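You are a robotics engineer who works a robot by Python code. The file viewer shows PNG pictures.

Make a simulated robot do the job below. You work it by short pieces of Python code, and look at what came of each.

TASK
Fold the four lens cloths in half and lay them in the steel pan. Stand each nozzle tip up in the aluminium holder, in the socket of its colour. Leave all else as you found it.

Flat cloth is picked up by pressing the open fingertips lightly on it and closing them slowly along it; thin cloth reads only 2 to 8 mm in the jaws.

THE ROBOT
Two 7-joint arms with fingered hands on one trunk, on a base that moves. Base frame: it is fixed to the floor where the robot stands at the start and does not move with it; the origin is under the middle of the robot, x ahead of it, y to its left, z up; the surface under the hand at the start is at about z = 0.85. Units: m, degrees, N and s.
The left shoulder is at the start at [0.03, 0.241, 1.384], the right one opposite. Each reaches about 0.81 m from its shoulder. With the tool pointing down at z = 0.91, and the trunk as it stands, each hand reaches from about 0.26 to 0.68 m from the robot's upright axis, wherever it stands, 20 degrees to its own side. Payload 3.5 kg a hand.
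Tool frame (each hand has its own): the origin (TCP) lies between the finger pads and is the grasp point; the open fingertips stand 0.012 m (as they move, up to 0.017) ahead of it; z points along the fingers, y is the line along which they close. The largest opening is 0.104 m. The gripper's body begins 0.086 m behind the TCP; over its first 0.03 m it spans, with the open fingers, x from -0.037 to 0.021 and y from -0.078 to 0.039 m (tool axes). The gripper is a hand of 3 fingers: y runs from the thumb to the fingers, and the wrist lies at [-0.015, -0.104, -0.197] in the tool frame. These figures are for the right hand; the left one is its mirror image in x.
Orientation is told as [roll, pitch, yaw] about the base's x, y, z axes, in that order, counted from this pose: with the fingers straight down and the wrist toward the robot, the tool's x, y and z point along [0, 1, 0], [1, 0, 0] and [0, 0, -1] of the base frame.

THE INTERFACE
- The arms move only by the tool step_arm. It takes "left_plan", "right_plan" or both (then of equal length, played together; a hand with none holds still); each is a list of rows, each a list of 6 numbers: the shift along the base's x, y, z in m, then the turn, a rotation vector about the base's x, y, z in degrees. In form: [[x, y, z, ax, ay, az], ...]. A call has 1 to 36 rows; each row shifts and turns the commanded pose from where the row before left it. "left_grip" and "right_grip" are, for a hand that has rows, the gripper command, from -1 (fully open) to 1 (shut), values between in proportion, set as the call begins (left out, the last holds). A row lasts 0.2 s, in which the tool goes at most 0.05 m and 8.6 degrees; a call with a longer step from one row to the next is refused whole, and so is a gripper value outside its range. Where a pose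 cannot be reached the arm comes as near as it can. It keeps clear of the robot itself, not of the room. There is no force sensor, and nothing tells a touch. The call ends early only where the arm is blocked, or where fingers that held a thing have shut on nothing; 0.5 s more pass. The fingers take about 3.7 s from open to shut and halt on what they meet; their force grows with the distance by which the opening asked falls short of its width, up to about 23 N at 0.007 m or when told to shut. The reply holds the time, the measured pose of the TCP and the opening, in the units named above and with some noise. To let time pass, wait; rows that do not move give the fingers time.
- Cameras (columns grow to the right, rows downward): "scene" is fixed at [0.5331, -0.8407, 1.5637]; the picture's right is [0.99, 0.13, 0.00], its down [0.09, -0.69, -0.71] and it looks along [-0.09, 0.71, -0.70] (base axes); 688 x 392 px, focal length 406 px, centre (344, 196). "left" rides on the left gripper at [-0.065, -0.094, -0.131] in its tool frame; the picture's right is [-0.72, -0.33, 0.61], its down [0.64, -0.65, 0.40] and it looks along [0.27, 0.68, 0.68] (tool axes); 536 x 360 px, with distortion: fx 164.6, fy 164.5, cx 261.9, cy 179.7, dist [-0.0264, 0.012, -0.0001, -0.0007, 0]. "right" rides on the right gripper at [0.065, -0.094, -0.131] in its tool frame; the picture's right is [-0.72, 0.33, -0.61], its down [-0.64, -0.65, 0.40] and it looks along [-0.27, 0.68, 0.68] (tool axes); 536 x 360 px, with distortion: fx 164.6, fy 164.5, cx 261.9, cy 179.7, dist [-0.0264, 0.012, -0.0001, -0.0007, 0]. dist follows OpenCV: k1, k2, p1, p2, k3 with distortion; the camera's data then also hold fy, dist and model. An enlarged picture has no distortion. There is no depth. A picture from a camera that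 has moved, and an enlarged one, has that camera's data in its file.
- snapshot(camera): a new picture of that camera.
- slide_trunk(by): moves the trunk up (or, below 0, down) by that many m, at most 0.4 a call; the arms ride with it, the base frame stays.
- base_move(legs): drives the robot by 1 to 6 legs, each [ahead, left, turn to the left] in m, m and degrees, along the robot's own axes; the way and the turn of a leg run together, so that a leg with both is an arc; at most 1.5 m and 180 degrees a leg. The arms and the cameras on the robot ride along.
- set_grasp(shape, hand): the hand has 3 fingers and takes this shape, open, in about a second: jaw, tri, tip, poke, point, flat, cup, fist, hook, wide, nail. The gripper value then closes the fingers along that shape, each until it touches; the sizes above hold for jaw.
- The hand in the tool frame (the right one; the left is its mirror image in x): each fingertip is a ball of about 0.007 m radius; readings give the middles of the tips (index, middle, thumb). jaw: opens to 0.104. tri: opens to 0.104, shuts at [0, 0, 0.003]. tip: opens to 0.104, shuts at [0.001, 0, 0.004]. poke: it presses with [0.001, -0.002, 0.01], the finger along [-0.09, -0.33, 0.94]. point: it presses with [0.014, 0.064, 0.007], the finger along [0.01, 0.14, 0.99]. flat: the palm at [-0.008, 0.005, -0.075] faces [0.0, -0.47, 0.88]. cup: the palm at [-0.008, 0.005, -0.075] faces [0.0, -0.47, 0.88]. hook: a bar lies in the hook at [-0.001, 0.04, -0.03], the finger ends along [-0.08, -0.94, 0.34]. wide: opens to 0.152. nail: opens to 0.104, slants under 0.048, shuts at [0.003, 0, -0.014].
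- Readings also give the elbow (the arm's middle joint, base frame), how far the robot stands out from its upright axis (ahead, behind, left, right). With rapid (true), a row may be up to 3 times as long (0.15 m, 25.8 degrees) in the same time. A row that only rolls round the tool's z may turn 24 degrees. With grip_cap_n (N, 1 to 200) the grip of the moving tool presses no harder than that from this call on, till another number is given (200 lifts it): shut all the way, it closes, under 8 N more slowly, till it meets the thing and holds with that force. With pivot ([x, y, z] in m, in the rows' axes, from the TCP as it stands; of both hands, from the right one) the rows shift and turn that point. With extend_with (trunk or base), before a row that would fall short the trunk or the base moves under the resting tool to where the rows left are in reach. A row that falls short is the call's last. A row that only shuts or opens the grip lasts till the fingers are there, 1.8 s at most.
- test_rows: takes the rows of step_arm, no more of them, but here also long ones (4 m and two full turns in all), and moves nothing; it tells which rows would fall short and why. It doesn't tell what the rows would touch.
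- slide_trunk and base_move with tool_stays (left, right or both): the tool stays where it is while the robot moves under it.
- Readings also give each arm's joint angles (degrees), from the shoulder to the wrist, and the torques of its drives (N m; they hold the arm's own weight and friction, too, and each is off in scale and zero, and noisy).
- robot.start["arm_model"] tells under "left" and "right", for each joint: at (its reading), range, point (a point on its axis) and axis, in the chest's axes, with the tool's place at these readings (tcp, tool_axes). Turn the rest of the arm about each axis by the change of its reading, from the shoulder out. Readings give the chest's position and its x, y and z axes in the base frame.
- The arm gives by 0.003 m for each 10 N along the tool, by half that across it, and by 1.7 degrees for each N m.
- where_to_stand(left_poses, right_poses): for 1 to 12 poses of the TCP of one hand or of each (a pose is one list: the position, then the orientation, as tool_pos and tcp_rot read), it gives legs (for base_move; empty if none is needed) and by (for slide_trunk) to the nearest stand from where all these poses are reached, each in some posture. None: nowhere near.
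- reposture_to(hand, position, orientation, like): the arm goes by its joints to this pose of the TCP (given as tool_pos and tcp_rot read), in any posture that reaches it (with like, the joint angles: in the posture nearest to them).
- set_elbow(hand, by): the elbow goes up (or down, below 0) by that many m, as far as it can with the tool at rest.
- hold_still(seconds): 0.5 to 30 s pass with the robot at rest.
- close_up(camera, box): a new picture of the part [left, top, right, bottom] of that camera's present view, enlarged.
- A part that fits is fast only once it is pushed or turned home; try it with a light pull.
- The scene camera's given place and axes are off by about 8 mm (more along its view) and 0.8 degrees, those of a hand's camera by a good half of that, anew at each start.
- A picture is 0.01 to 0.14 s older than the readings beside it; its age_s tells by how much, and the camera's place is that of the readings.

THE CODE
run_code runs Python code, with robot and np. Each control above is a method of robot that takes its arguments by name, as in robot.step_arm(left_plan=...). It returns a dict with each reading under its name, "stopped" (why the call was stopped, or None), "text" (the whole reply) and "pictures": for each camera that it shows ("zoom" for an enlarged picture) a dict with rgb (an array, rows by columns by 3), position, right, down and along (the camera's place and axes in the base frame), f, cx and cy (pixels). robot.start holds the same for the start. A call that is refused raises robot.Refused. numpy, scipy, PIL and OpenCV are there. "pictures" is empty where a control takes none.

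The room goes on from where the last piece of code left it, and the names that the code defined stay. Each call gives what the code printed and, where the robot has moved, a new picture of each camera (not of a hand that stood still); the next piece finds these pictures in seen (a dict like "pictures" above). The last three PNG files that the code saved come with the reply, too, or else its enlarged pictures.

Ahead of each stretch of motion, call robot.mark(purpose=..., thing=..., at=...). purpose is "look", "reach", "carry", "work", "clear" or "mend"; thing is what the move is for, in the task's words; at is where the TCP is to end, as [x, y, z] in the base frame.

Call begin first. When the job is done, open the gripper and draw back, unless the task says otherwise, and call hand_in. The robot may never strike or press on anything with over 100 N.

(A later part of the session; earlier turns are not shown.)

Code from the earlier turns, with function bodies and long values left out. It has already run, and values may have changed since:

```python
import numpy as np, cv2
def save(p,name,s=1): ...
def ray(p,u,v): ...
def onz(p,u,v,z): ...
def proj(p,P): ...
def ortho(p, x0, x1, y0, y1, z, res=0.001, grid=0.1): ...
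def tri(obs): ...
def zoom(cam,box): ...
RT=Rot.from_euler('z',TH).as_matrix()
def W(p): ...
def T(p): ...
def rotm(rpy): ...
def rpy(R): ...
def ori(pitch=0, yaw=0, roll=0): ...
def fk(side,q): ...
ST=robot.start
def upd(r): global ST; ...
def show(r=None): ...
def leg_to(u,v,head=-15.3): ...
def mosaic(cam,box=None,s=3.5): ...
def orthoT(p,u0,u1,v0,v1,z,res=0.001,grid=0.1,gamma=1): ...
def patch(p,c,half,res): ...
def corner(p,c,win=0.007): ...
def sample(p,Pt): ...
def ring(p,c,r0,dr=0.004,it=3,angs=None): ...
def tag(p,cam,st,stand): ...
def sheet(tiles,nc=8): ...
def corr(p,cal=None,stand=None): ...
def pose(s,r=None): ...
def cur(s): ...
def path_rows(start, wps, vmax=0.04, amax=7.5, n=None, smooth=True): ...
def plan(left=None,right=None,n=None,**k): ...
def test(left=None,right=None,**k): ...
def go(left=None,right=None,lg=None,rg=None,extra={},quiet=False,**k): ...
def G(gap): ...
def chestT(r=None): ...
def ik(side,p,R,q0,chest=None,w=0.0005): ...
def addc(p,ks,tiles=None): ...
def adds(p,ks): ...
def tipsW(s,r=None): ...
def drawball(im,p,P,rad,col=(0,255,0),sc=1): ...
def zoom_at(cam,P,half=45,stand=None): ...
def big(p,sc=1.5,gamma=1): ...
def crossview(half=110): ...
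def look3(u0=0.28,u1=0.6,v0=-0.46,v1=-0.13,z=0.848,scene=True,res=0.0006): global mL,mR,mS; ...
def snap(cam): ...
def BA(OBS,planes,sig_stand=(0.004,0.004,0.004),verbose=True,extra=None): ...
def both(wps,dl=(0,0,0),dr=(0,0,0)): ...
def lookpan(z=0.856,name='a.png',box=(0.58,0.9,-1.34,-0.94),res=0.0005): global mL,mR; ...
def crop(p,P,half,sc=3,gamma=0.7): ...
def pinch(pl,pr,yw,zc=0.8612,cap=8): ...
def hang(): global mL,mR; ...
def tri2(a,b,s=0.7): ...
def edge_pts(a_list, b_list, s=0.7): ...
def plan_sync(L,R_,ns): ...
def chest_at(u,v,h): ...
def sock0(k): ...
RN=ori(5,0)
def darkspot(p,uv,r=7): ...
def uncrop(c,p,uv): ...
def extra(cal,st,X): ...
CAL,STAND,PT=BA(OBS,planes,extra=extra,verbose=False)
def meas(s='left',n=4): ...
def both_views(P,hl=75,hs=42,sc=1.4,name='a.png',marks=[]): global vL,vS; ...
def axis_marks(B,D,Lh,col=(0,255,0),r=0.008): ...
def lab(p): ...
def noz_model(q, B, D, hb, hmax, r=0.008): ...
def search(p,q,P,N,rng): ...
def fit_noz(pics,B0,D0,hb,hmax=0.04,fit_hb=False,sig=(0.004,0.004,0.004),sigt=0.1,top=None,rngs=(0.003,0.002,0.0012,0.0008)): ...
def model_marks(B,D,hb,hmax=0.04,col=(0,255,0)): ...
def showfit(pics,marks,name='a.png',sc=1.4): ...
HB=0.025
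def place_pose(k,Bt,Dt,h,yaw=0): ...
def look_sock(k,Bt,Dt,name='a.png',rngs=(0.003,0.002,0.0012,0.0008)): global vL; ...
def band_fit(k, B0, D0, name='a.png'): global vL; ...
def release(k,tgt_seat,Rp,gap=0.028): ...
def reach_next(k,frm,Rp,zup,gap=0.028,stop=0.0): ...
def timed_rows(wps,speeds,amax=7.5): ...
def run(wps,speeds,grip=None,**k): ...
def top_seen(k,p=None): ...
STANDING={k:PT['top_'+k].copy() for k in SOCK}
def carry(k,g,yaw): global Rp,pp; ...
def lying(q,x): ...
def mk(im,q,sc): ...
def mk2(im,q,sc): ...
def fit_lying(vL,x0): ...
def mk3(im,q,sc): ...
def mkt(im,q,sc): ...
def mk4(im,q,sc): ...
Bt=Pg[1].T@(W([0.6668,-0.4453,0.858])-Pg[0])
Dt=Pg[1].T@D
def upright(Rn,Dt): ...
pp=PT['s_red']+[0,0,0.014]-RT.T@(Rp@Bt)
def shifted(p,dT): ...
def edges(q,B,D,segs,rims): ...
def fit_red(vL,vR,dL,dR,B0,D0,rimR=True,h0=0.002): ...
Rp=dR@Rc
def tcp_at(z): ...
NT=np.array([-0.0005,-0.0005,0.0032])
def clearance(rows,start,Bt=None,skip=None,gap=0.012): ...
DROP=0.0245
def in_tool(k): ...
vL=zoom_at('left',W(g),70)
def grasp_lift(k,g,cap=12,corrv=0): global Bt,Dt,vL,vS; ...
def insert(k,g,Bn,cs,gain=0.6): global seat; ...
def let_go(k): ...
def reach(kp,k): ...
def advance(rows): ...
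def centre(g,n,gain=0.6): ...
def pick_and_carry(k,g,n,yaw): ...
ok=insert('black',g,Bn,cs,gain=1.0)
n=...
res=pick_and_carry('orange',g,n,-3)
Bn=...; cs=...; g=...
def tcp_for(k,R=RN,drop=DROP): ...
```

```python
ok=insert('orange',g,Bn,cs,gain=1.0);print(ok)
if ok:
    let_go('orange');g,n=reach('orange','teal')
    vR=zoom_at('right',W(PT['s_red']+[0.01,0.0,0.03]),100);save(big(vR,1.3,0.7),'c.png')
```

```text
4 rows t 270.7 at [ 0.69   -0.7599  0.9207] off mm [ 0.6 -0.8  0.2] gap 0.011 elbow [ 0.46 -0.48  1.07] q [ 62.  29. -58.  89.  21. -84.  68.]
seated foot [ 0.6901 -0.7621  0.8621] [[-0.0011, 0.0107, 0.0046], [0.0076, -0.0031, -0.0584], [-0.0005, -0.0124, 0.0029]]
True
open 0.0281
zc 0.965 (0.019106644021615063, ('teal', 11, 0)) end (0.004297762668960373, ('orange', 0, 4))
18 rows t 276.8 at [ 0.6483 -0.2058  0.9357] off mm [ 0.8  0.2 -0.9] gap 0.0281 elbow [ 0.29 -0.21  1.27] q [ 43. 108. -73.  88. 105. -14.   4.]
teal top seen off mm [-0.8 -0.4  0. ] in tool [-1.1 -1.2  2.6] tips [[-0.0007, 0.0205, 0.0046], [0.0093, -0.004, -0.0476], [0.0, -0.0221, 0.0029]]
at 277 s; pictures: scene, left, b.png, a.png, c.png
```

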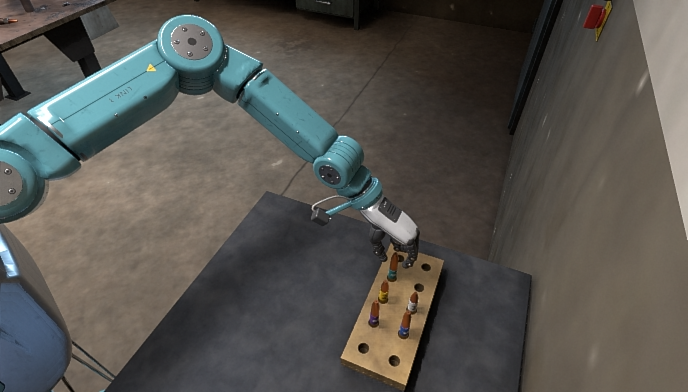

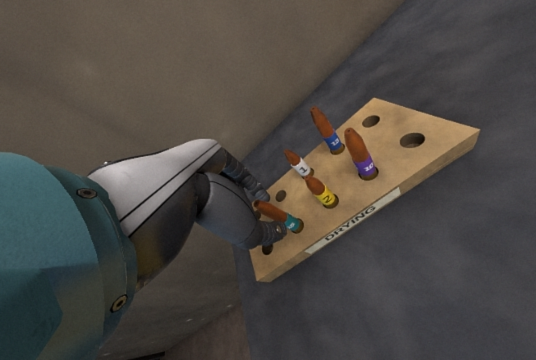

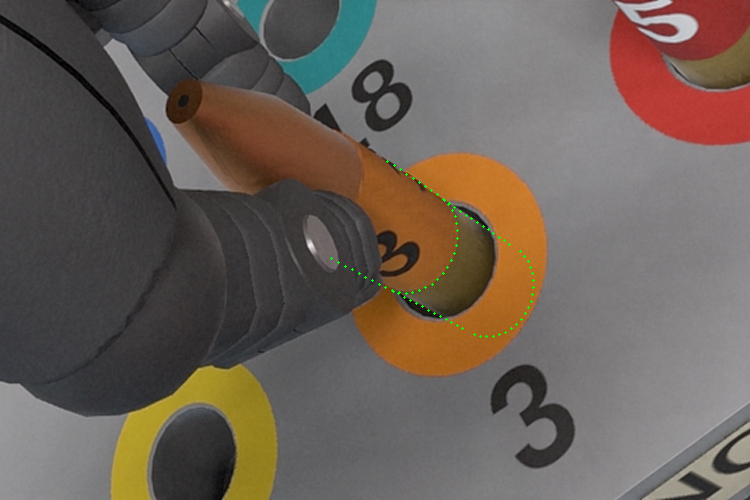

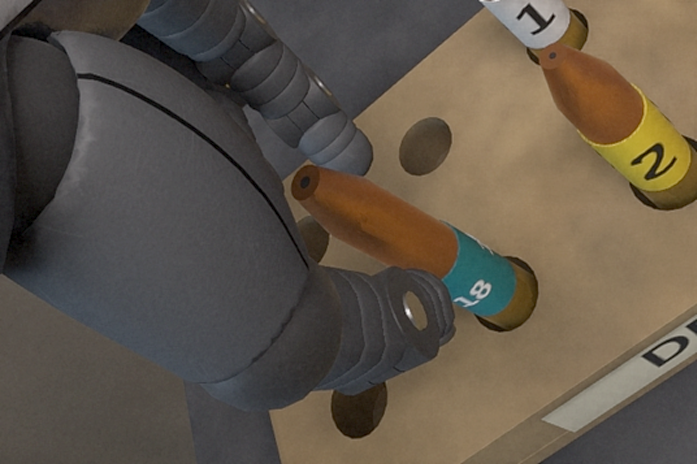

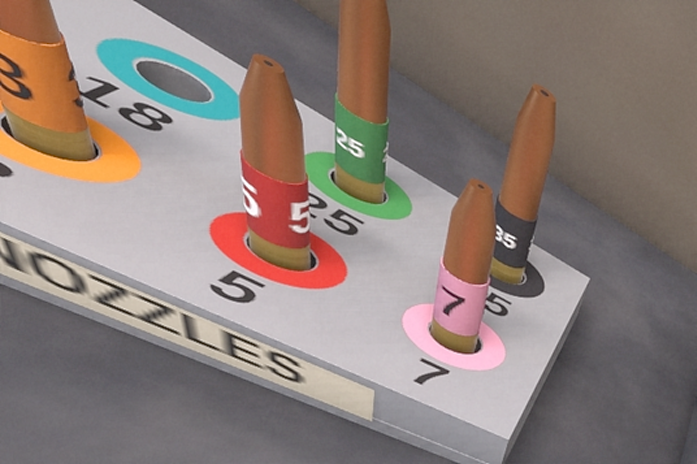

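```python
res=pick_and_carry('teal',g,n,-4)
if res: g,Bn,Dn,cs,ql,qq=res
```

```text
closed 0.0113 [[-0.002, 0.0104, 0.0045], [0.0084, -0.0036, -0.0569], [-0.0003, -0.0142, 0.0016]] 278.9
3 rows t 280.0 at [ 0.6482 -0.2066  0.9779] off mm [ 1.1 -0.1 -0.7] gap 0.0106 elbow [ 0.28 -0.21  1.29] q [ 45. 112. -69.  90. 106. -20.   4.]
lifted [[-0.002, 0.0104, 0.0045], [0.0079, -0.0026, -0.0591], [-0.0009, -0.014, 0.0027]]
moved mm [ 0.3 -1.  -0.2] tilt [-1.2  0.2] q 0.92 at tips [-1.2 -1.5  3. ]
clearance (0.00838192249499074, ('purple', 4, 10)) (0.955, 0.9)
16 rows t 283.8 at [ 0.7551 -0.7608  0.9576] off mm [ 1.  -0.5 -0.5] gap 0.0101 elbow [ 0.47 -0.53  1.08] q [ 66.  20. -43.  70.  17. -82.  49.]
[[-0.0013, 0.0101, 0.0041], [0.0074, -0.0028, -0.0589], [-0.0017, -0.0144, 0.0029]]
teal B [ 0.7538 -0.7628  0.8828] moved [-0.1 -0.9 -1. ] tilt [0.7 0.7] q 0.94 | socket [ 0.7521 -0.7611  0.8778] [-0.5  0.2  0. ] 0.0181 1.0 | err mm [-1.6  1.7 -5. ]
at 284 s; pictures: scene, left, a.png, b.png
```

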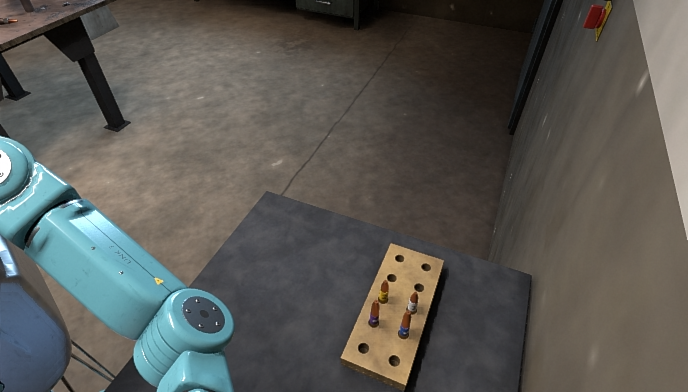

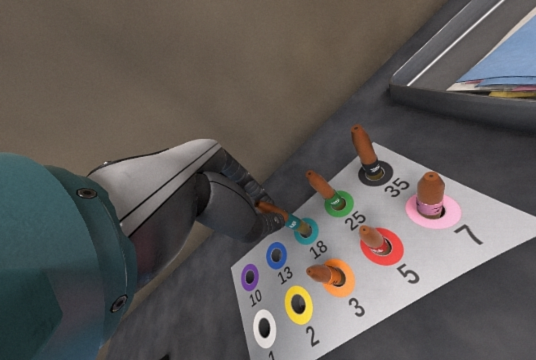

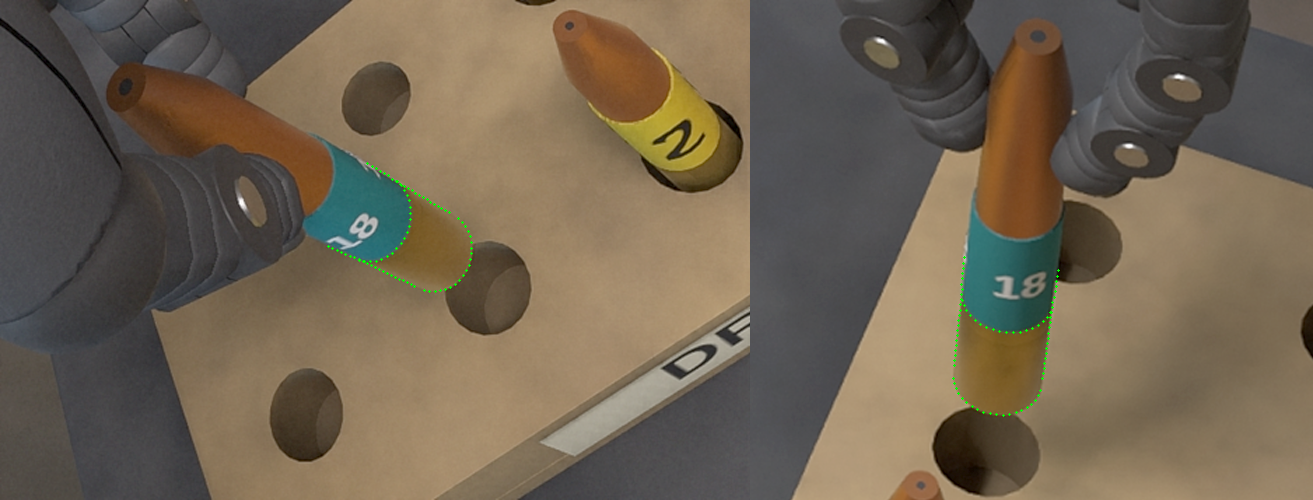

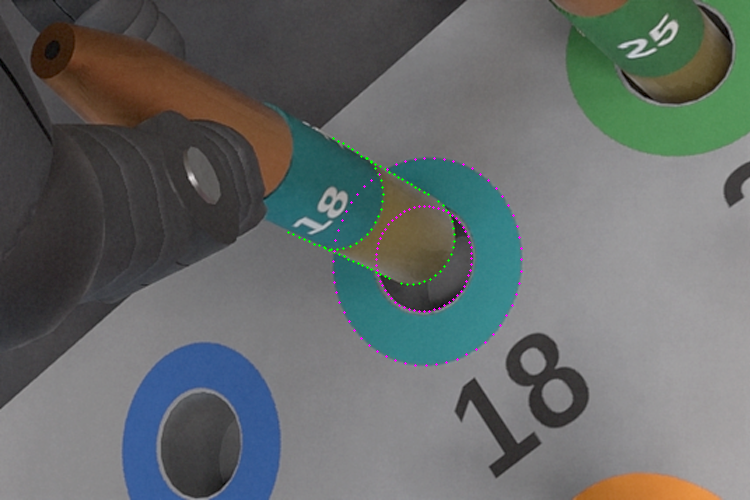

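```python
ok=insert('teal',g,Bn,cs,gain=1.0);print(ok)
for kk in('white','yellow','blue','purple'):
    print(kk,clearance([[0,0,-0.04,0,0,0]],(W(tcp_for(kk)+[0,0,0.04]),RN),skip=kk,gap=0.028))
```

```text
4 rows t 284.9 at [ 0.7535 -0.7599  0.9362] off mm [ 0.7 -0.9  0.4] gap 0.0103 elbow [ 0.47 -0.52  1.07] q [ 64.  20. -45.  70.  17. -79.  51.]
seated foot [ 0.7524 -0.7611  0.8623] [[-0.0013, 0.0101, 0.0041], [0.0074, -0.0028, -0.0589], [-0.0007, -0.0136, 0.0019]]
True
white (0.0020834009744929716, ('yellow', 0, 2))
yellow (0.009282916023387685, ('white', 0, 6))
blue (0.005543266779004668, ('purple', 0, 2))
purple (0.006216531744298476, ('blue', 0, 6))
at 285 s; pictures: scene, left, b.png
```

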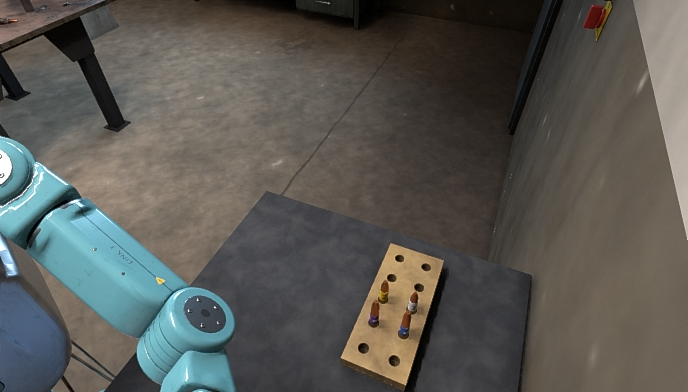

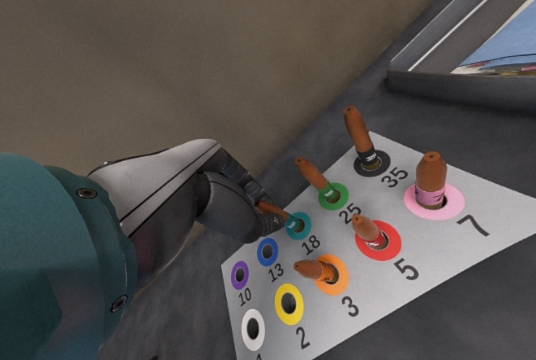

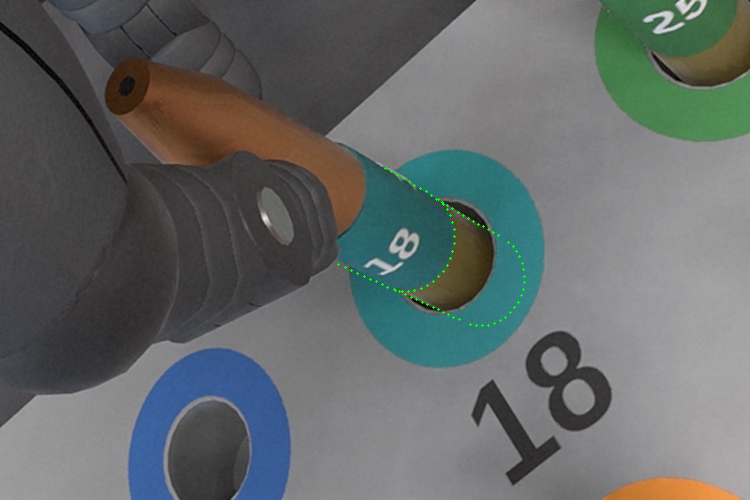

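```python
let_go('teal');g,n=reach('teal','yellow')
vR=zoom_at('right',W(PT['s_red']+[0.01,0.0,0.03]),100);save(big(vR,1.3,0.7),'c.png')
```

```text
open 0.0284
zc 0.965 (0.014299029493348589, ('purple', 9, 0)) end (0.004693951897225934, ('yellow', 16, 4))
17 rows t 290.6 at [ 0.6492 -0.2575  0.9178] off mm [ 1.2  0.2 -0.7] gap 0.0284 elbow [ 0.32 -0.23  1.29] q [ 20. 110. -57.  97.  55.  -9.  62.]
yellow top seen off mm [-0.7 -0.8  0. ] in tool [-1.5 -1.5  2.7] tips [[0.0003, 0.0209, 0.0044], [0.0084, -0.0041, -0.0465], [0.0, -0.0227, 0.0024]]
at 291 s; pictures: scene, left, a.png, c.png
```

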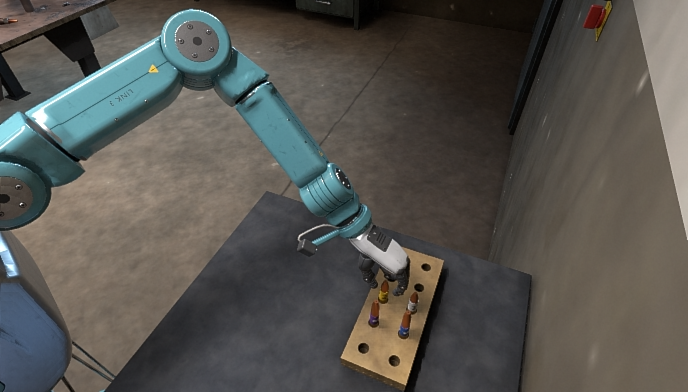

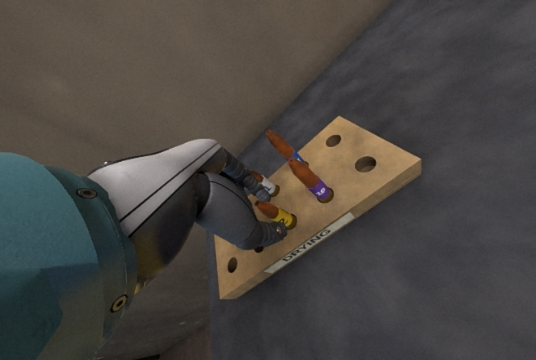

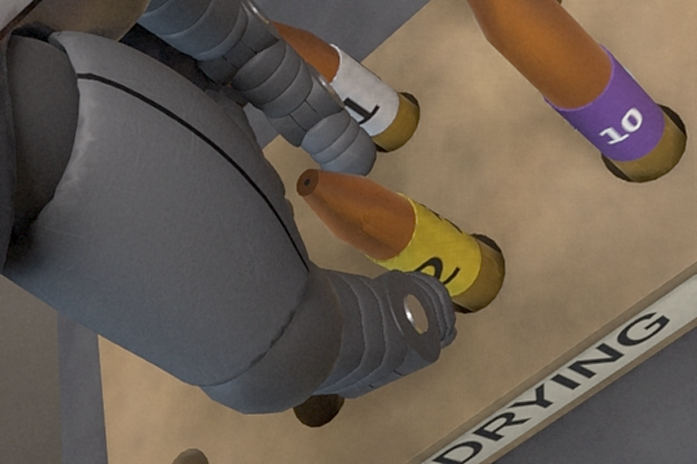

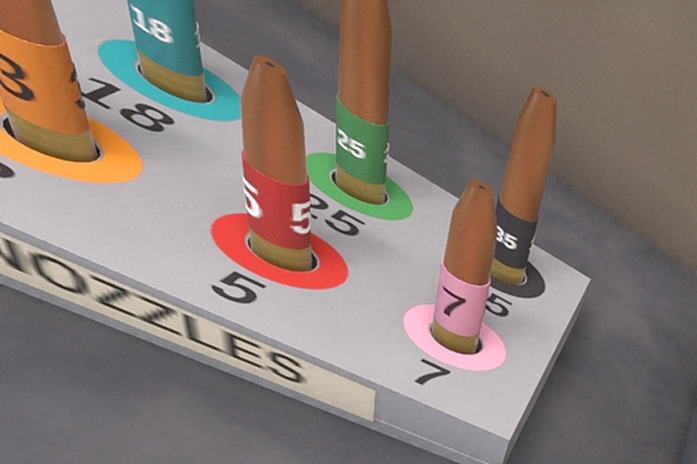

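```python
def carry(k,g,yaw):
    global pp,Rp
    pp,Rp=place_pose(k,Bt,Dt,0.007,yaw);pp=pp+[-0.0008,0.0006,0];off=g[2]-0.862;p0=T(cur('left')[0])
    best=None
    for zb in(0.915,0.935,0.955,0.965,0.975,0.985):
      for zd in(0.90,0.925,0.955,0.975):
        L=[([p0[0],p0[1],max(p0[2]+0.002,zb+off-0.012)],RN),([p0[0],p0[1]-0.035,zb+off+0.004],RN),([(p0[0]+pp[0])/2,-0.50,max(zb-0.01,zd)+off+0.004],ori(5,yaw/3)),([pp[0],pp[1]+0.04,zd+off+0.008],Rp),([pp[0],pp[1]+0.002,zd+off-0.008],Rp),(pp,Rp)]
        sp=[0.025,0.035,0.046,0.044,0.028,0.018]
        rows,_=timed_rows(L,sp);c=clearance(rows,cur('left'),Bt,k)
        if c[0]>0.011 and (best is None or zb+zd<best[0]): best=(zb+zd,L,sp,c,zb,zd)
    print('clearance',best[3],best[4:]);run(best[1],best[2]);print(ST['left_fingertips'])
    return look_sock(k,Bt,Dt,name='b.png')
res=pick_and_carry('yellow',g,n,-2)
if res: g,Bn,Dn,cs,ql,qq=res
```

```text
closed 0.0121 [[-0.0021, 0.0101, 0.0043], [0.0097, -0.004, -0.0563], [0.0001, -0.0133, 0.0019]] 292.8
3 rows t 293.8 at [ 0.6487 -0.2589  0.9603] off mm [ 1.4 -0.6 -0.2] gap 0.0121 elbow [ 0.32 -0.25  1.34] q [ 10. 119. -52. 100.  65.  -4.  61.]
lifted [[-0.0021, 0.0101, 0.0043], [0.0094, -0.0031, -0.058], [0.0001, -0.0133, 0.0019]]
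moved mm [-0.7 -1.6 -0.7] tilt [-1.2  0.3] q 0.76 at tips [-1.6 -1.5  3. ]
clearance (0.019392190771362578, ('purple', 3, 10)) (0.975, 0.9)
14 rows t 297.1 at [ 0.6921 -0.7036  0.9415] off mm [ 1.7 -0.1 -0.3] gap 0.0115 elbow [ 0.49 -0.47  1.28] q [-63. 147.  45.  96.  56. -55. 103.]
[[-0.0021, 0.0101, 0.0043], [0.0094, -0.0031, -0.058], [-0.002, -0.0136, 0.0031]]
yellow B [ 0.6916 -0.7061  0.8835] moved [ 0.8 -1.2 -1. ] tilt [-0.7  0.2] q 0.82 | socket [ 0.6885 -0.7059  0.8778] [-1.3 -0.4  0. ] 0.018 1.0 | err mm [-3.   0.1 -5.7]
at 297 s; pictures: scene, left, a.png, b.png
```

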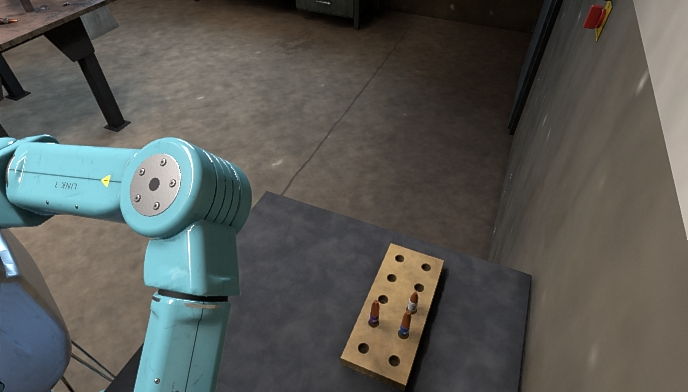

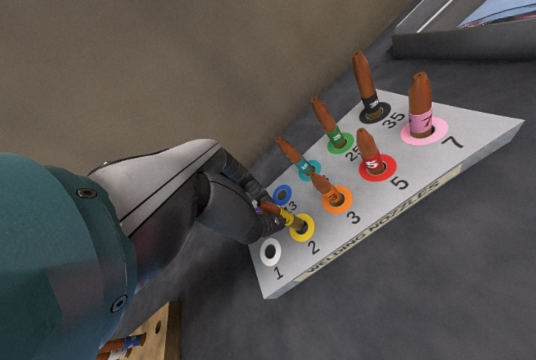

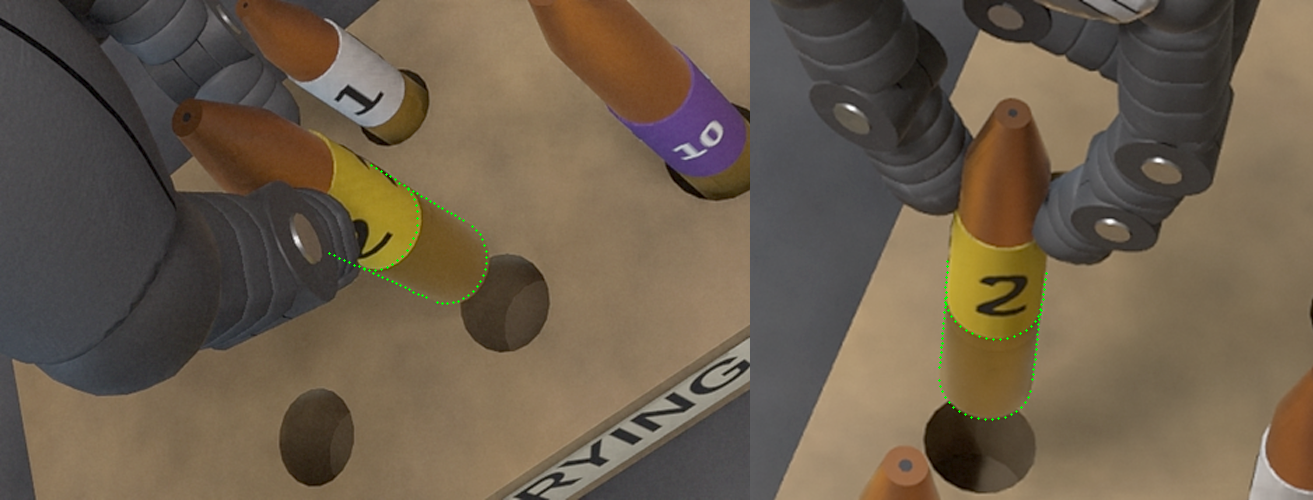

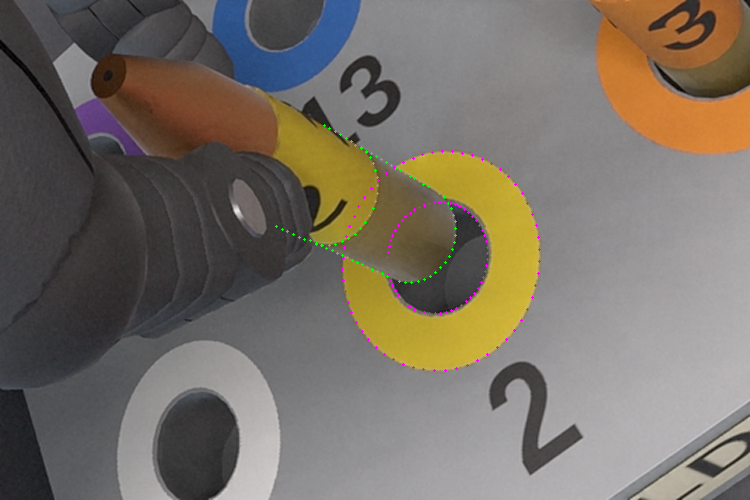

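```python
print(ST['left_joint angles'],ST['left_joint torques'],ST['chest position'])
e=(cs-Bn)[:2];st=np.array([pp[0]+e[0]+0.0004,pp[1]+e[1],g[2]-0.0008]);g2=tcp_for('white')
L=[(st+[0,0,0.016],Rp),(st,Rp),(st+[0,0,0.04],Rp),(st+[0,0.04,0.06],Rp),([g2[0],g2[1]-0.045,0.98],RN),(g2+[0,0,0.04],RN),(g2,RN)]
rows,_=timed_rows(L,[0.006,0.008,0.018,0.03,0.047,0.03,0.014]);print(robot.test_rows(left_plan=rows)['text'])
```

```text
[-63.3, 146.8, 44.9, 96.0, 55.9, -55.2, 103.1] [14.78, -0.18, 5.99, -1.1, -0.57, -0.06, -0.02] [-0.1089, -0.7009, 1.2144]
every row is in reach
left fingertips at the last pose, as now bent (base frame): [[0.622, -0.439, 0.912], [0.607, -0.423, 0.973], [0.599, -0.432, 0.911]]
at 297 s; pictures: scene
```

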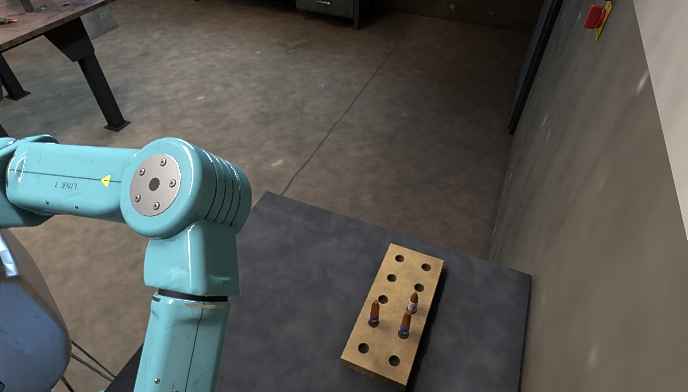

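```python
ok=insert('yellow',g,Bn,cs,gain=1.0);print(ok)
```

```text
4 rows t 298.3 at [ 0.6887 -0.7024  0.9185] off mm [0.9 1.  0.8] gap 0.0115 elbow [ 0.49 -0.47  1.27] q [-66. 147.  44.  96.  52. -54. 106.]
seated foot [ 0.6875 -0.7037  0.8612] [[-0.0007, 0.0097, 0.004], [0.0094, -0.0031, -0.058], [-0.0011, -0.0137, 0.0036]]
True
at 298 s; pictures: scene, left, b.png
```

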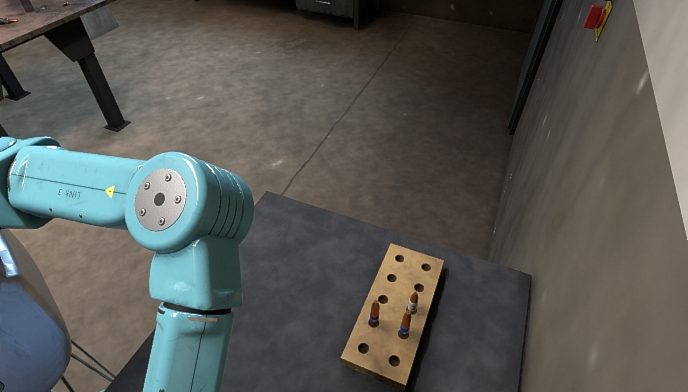

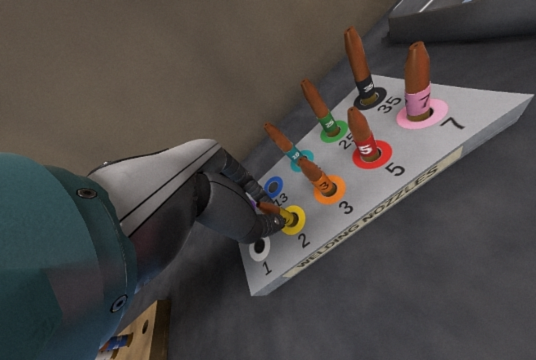

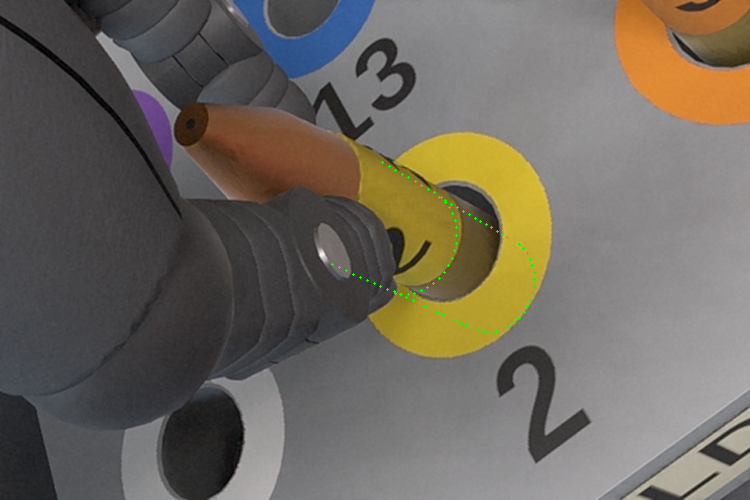

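```python
let_go('yellow');v1=zoom_at('left',W(PT['s_yellow']+[0,0,0.015]),55);save(big(v1,1.3,0.7),'b.png')
g,n=reach('yellow','white')
```

```text
open 0.029
zc 0.965 (0.013483349553078151, ('blue', 8, 4)) end (0.0032435216814561754, ('yellow', 0, 4))
16 rows t 303.7 at [ 0.7048 -0.2573  0.9144] off mm [ 1. -0. -1.] gap 0.029 elbow [ 0.31 -0.22  1.15] q [-30.  76.  30.  83.  69. -40.  17.]
white top seen off mm [ 0.2 -0.5  0. ] in tool [-0.9 -0.4  2.5] tips [[0.0, 0.0207, 0.0045], [0.0097, -0.004, -0.0479], [-0.0001, -0.0224, 0.0033]]
at 304 s; pictures: scene, left, b.png, a.png
```

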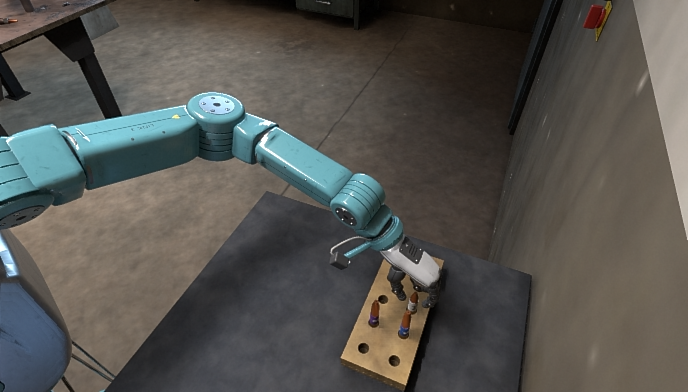

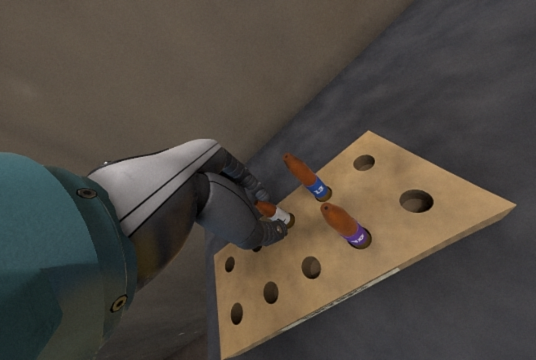

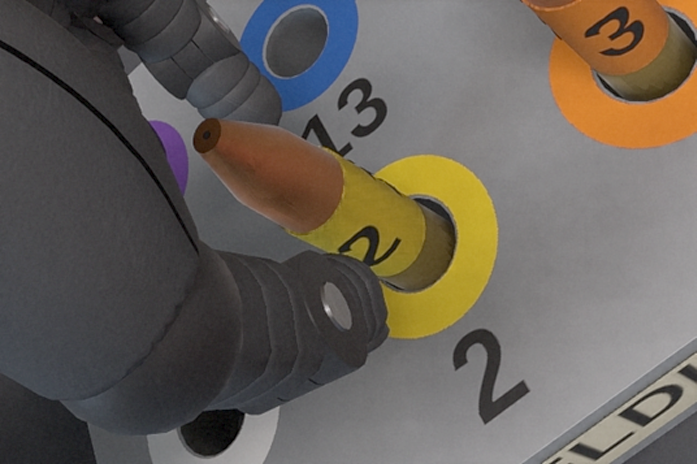

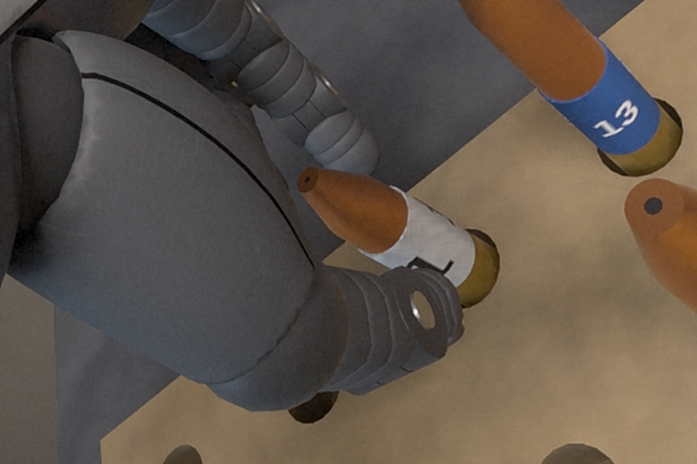

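```python
res=pick_and_carry('white',g,n,0)
if res: g,Bn,Dn,cs,ql,qq=res
```

```text
closed 0.013 [[-0.0001, 0.0117, 0.0034], [0.009, -0.0046, -0.0586], [-0.0003, -0.0144, 0.0026]] 306.0
3 rows t 307.1 at [ 0.7052 -0.2578  0.9567] off mm [ 1.4 -0.2 -0.7] gap 0.0113 elbow [ 0.31 -0.22  1.15] q [-30.  75.  39.  86.  68. -49.  14.]
lifted [[-0.0001, 0.0117, 0.0034], [0.009, -0.0031, -0.0578], [-0.0007, -0.0141, 0.003]]
moved mm [ 1.4 -2.5  0.5] tilt [-2.   1.1] q 0.86 at tips [-1.2 -1.3  3. ]
clearance (0.01779878814528398, ('blue', 3, 10)) (0.975, 0.9)
13 rows t 310.2 at [ 0.6907 -0.6479  0.9361] off mm [ 1.1 -0.2 -1. ] gap 0.0112 elbow [ 0.48 -0.42  1.28] q [-61. 139.  42. 101.  53. -56. 102.]
[[-0.0001, 0.0117, 0.0034], [0.009, -0.0031, -0.0578], [-0.0022, -0.0136, 0.0036]]
white B [ 0.6906 -0.6494  0.8834] moved [ 1.  -0.5 -0.5] tilt [-0.9  0.3] q 0.86 | socket [ 0.6883 -0.6501  0.8779] [-1.  -0.7  0. ] 0.018 1.0 | err mm [-2.3 -0.8 -5.5]
at 310 s; pictures: scene, left, a.png, b.png
```

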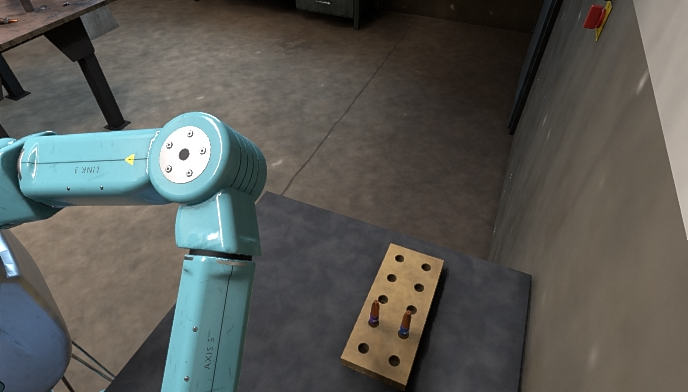

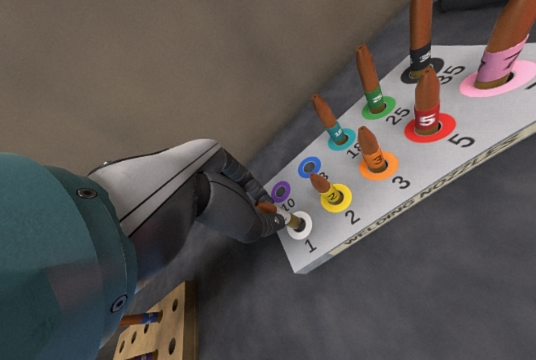

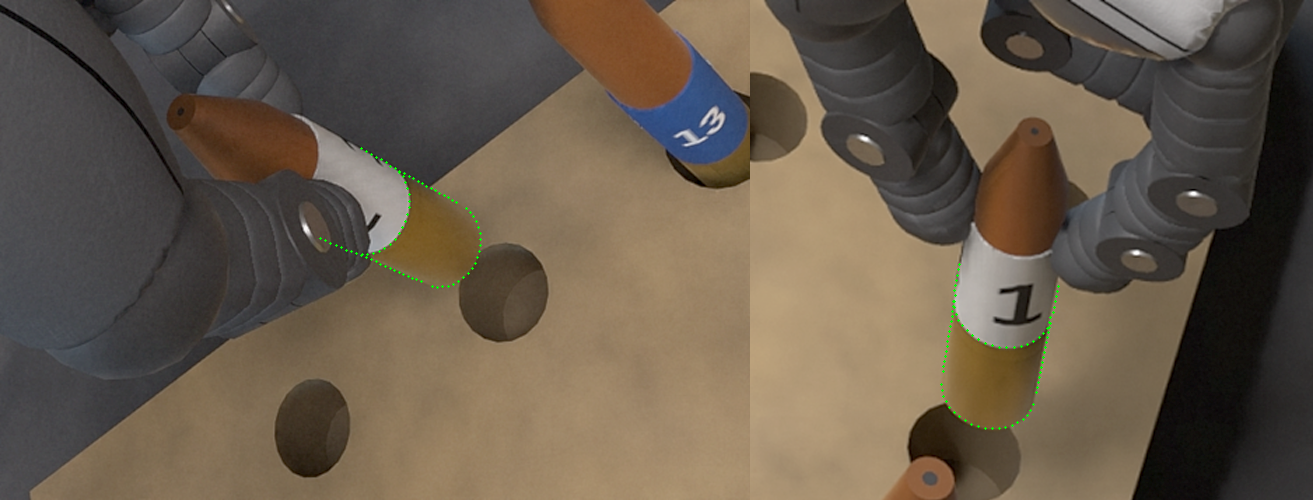

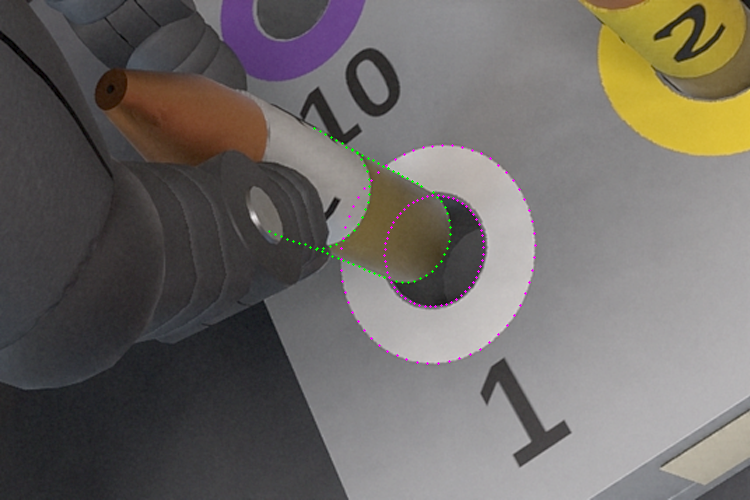

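```python
ok=insert('white',g,Bn,cs+[0.0003,0,0],gain=1.0);print(ok)
if ok:
    let_go('white');v1=zoom_at('left',W(PT['s_white']+[0,-0.02,0.015]),80);save(big(v1,1.3,0.7),'c.png')
    g,n=reach('white','blue')
```

```text
4 rows t 311.3 at [ 0.6893 -0.6489  0.9143] off mm [ 1.3 -0.5 -0.3] gap 0.0112 elbow [ 0.49 -0.43  1.27] q [-64. 140.  42. 100.  50. -55. 105.]
seated foot [ 0.6883 -0.6499  0.8623] [[-0.0001, 0.0117, 0.0034], [0.009, -0.0031, -0.0578], [-0.0022, -0.0136, 0.0036]]
True
open 0.0259
zc 0.965 (0.020304766921221632, ('blue', 6, 0)) end (0.003902261563823714, ('white', 0, 4))
13 rows t 316.3 at [ 0.7061 -0.3094  0.9324] off mm [ 1.8 -0.2 -1.3] gap 0.0259 elbow [ 0.32 -0.22  1.16] q [-30.  80.  30.  92.  61. -44.  31.]
blue top seen off mm [-0.3 -0.7  0. ] in tool [-1.1 -1.7  2.1] tips [[0.0005, 0.0223, 0.0044], [0.0081, -0.0037, -0.048], [-0.0009, -0.0215, 0.0037]]
at 316 s; pictures: scene, left, b.png, c.png, a.png
```

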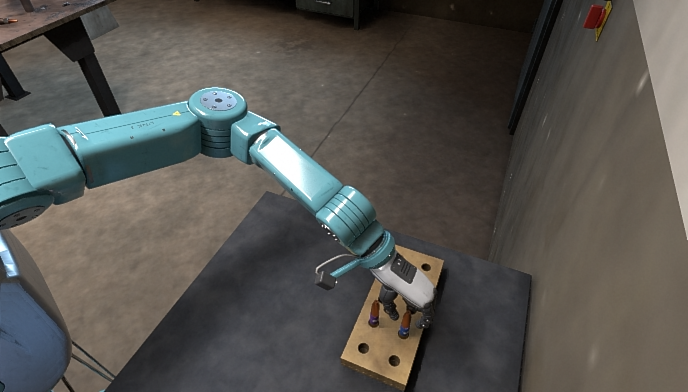

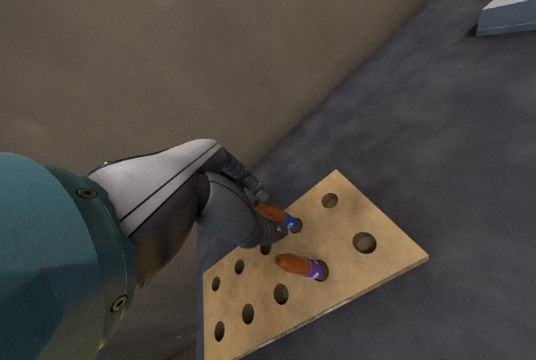

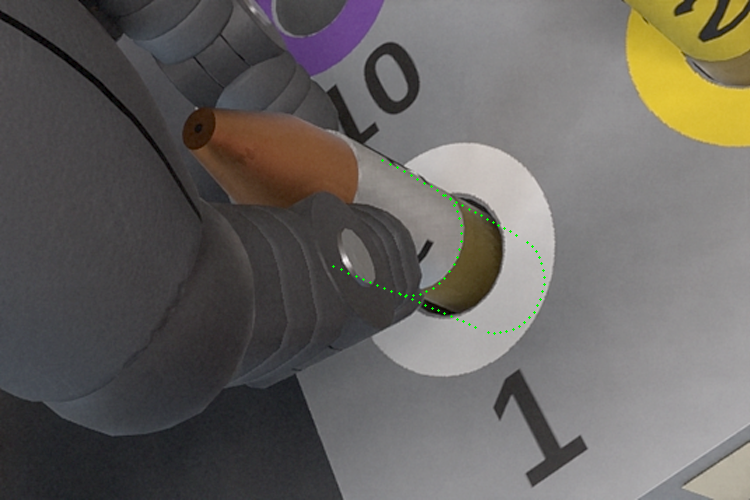

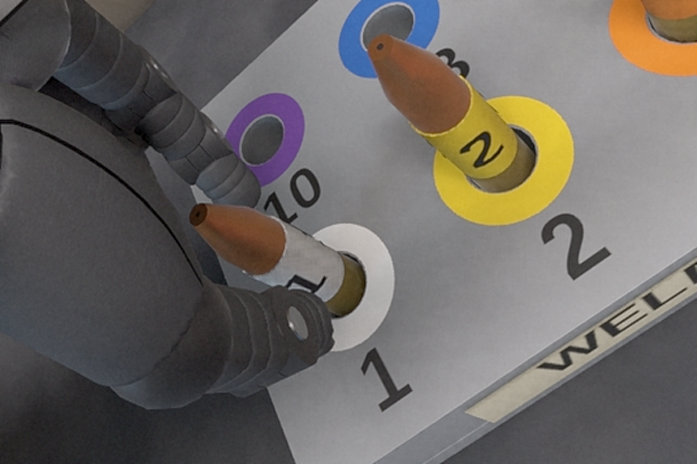

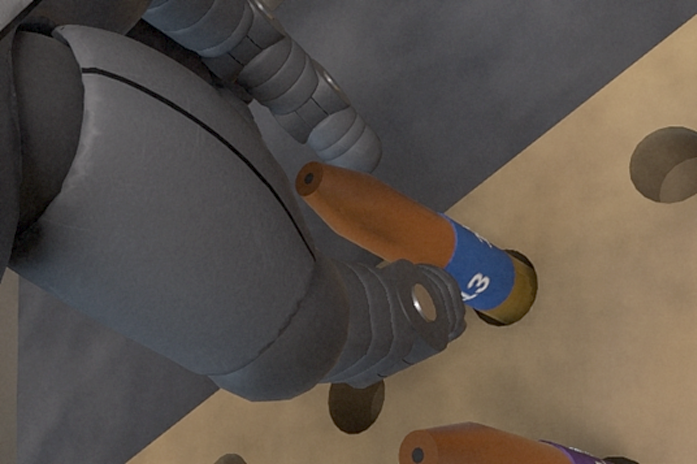

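```python
for kk in('blue','purple'):
  for yaw in(0,6,12,-6):
    s=PT['s_'+kk];z=tcp_for(kk)[2];Rq=ori(5,yaw)
    L=[(g+[0,0,0.042],RN),([0.73,-0.5,z+0.05],ori(5,yaw/3)),([s[0],s[1]+0.04,z+0.046],Rq),([s[0],s[1],z+0.023],Rq),([s[0]+0.004,s[1]-0.004,z-0.004],Rq)]
    rows,_=timed_rows(L,[0.02,0.046,0.044,0.025,0.01]);print(kk,yaw,robot.test_rows(left_plan=rows)['text'].split('left fingertips')[0][:420])
```

```text
blue 0 every row is in reach

blue 6 every row is in reach

blue 12 every row is in reach

blue -6 every row is in reach

purple 0 every row is in reach

purple 6 every row is in reach

purple 12 every row is in reach

purple -6 every row is in reach
at 316 s; pictures: scene
```

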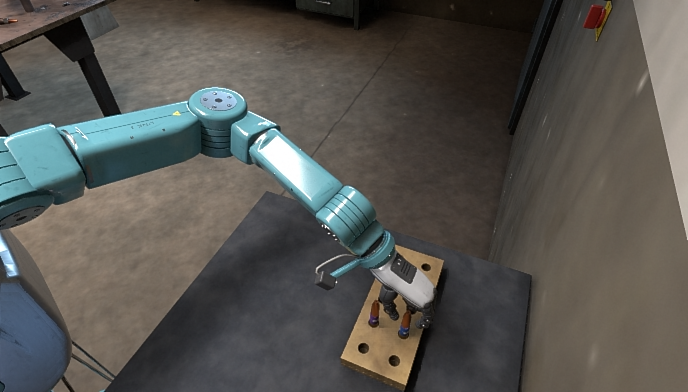

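```python
res=pick_and_carry('blue',g,n,-8)
if res: g,Bn,Dn,cs,ql,qq=res
```

```text
closed 0.0065 [[-0.0013, 0.0097, 0.0044], [0.0087, -0.0048, -0.0571], [-0.0003, -0.0149, 0.0028]] 318.4
Traceback (most recent call last):
  File "code118", line 1, in <module>
    res=pick_and_carry('blue',g,n,-8)
  File "code104", line 4, in pick_and_carry
    g,ql=grasp_lift(k,centre(g,n))
         ~~~~~~~~~~^^^^^^^^^^^^^^^
  File "code101", line 6, in grasp_lift
    assert 0.007<ST['left_finger_gap']<0.017
           ^^^^^^^^^^^^^^^^^^^^^^^^^^^^^^^^^
AssertionError
at 318 s; pictures: scene, left
```

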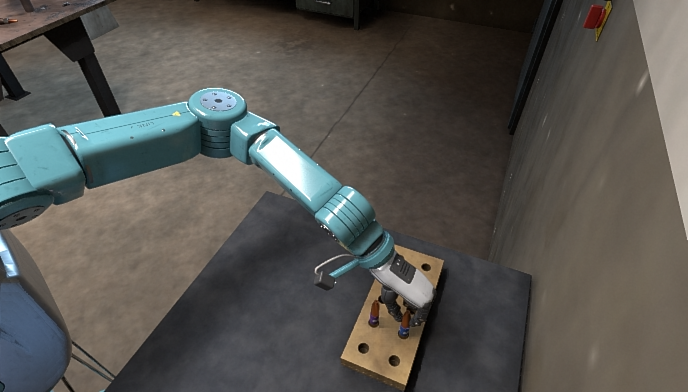

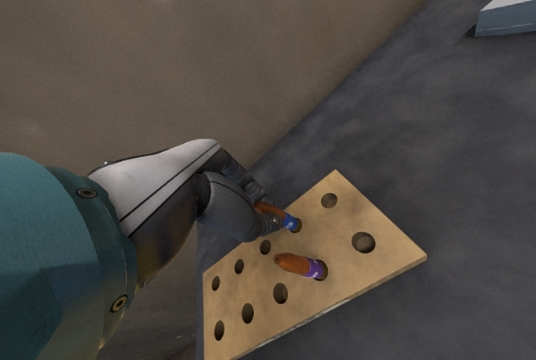

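```python
both_views(PT['top_blue']-[0,0,0.035],hl=55,hs=45)
print(in_tool('blue'))
```

```text
blue top seen off mm [-1.4 -0.6  0. ] in tool [-0.4 -1.9  2.3] tips [[-0.0013, 0.0097, 0.0044], [0.0087, -0.0048, -0.0571], [-0.0003, -0.0149, 0.0028]]
(array([-0.00035467, -0.00187524,  0.00232604]), array([ 0.70350359, -0.31026048,  0.95461938]))
at 318 s; pictures: a.png
```

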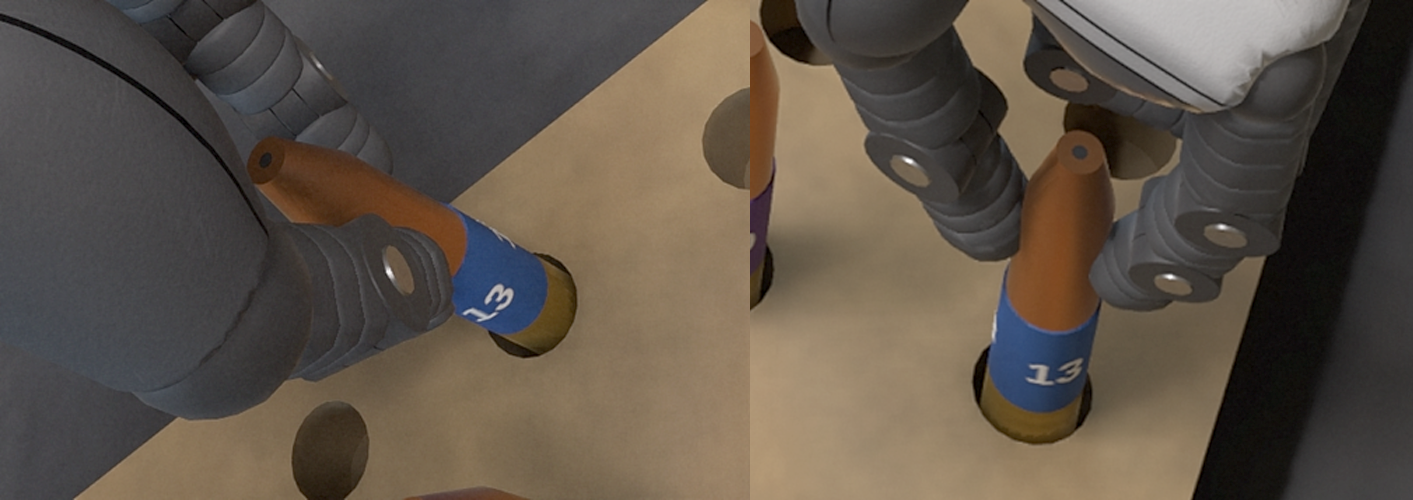

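```python
def lift(k,g):
    global Bt,Dt,vL,vS
    top=PT['top_'+k];Bw=W([top[0],top[1],0.862]);Pg=pose('left')
    robot.mark(purpose='carry',thing=k+' nozzle tip',at=list(W(PT['s_'+k]+[0,0,g[2]-0.878])))
    run([(g+[0,0,0.042],RN)],[0.0141]);print('lifted',ST['left_fingertips'])
    p1,R1=pose('left');B1=p1+R1@Pg[1].T@(Bw-Pg[0]);D1=R1@Pg[1].T@[0,0,1.]
    vL=zoom_at('left',B1+[0,0,0.015],55);vS=zoom_at('scene',B1+[0,0,0.035],45);vS['stand']=None
    B,D,_,ql=fit_noz([vL,vS],B1,D1,HB,0.034,sig=(0.003,0.003,0.001))
    Dt=R1.T@D;Bt=R1.T@(B-p1)
    print('moved mm',(T(B-B1)*1000).round(1),'tilt',np.degrees(T(D)[:2]).round(1),'q',round(ql,2),'at tips',((Bt+Dt*(0.003-Bt[2])/Dt[2])*1000).round(1))
    showfit([vL,vS],[model_marks(B,D,HB,0.034)]);return g,ql
def grasp_lift(k,g,cap=12):
    go(left=[(g,RN)],n=5,lg=1,extra=dict(grip_cap_n=cap),quiet=True)
    ft=ST['left_fingertips'];print('closed',ST['left_finger_gap'],ft);assert 0.0205<ft[0][1]-ft[2][1]<0.029
    return lift(k,g)
g=T(cur('left')[0]);g,ql=lift('blue',g)
d=Bt+Dt*(0.003-Bt[2])/Dt[2];tilt=np.degrees(np.arccos((pose('left')[1]@Dt)[2]))
if ql>0.6 and abs(d[0]+0.0006)<0.0028 and tilt<5:
    STANDING.pop('blue');Bn,Dn,cs,ql,qq=carry('blue',g,-8)
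```

```text
3 rows t 319.4 at [ 0.705  -0.3097  0.9751] off mm [ 1.5 -0.2 -0.6] gap 0.0065 elbow [ 0.31 -0.22  1.16] q [-29.  78.  38.  94.  62. -53.  27.]
lifted [[-0.0013, 0.0097, 0.0044], [0.0082, -0.0035, -0.0575], [-0.0003, -0.0149, 0.0028]]
moved mm [ 0.4 -0.6 -0.8] tilt [-0.7  0.3] q 0.92 at tips [ 0. -1.  3.]
clearance (0.036294584369596664, ('yellow', 10, 1)) (0.915, 0.9)
11 rows t 322.0 at [ 0.7534 -0.7052  0.9559] off mm [ 1.3 -0.6 -0.3] gap 0.0065 elbow [ 0.5  -0.47  1.27] q [-66. 147.  48.  81.  64. -46.  83.]
[[-0.0013, 0.0097, 0.0044], [0.0082, -0.0035, -0.0575], [-0.0003, -0.0149, 0.0028]]
blue B [ 0.7528 -0.7046  0.8837] moved [ 0.5  0.1 -0.8] tilt [ 0.7 -0.1] q 0.92 | socket [ 0.7507 -0.7058  0.8778] [-1.5 -0.7  0. ] 0.018 1.0 | err mm [-2.1 -1.1 -5.9]
at 322 s; pictures: scene, left, a.png, b.png
```

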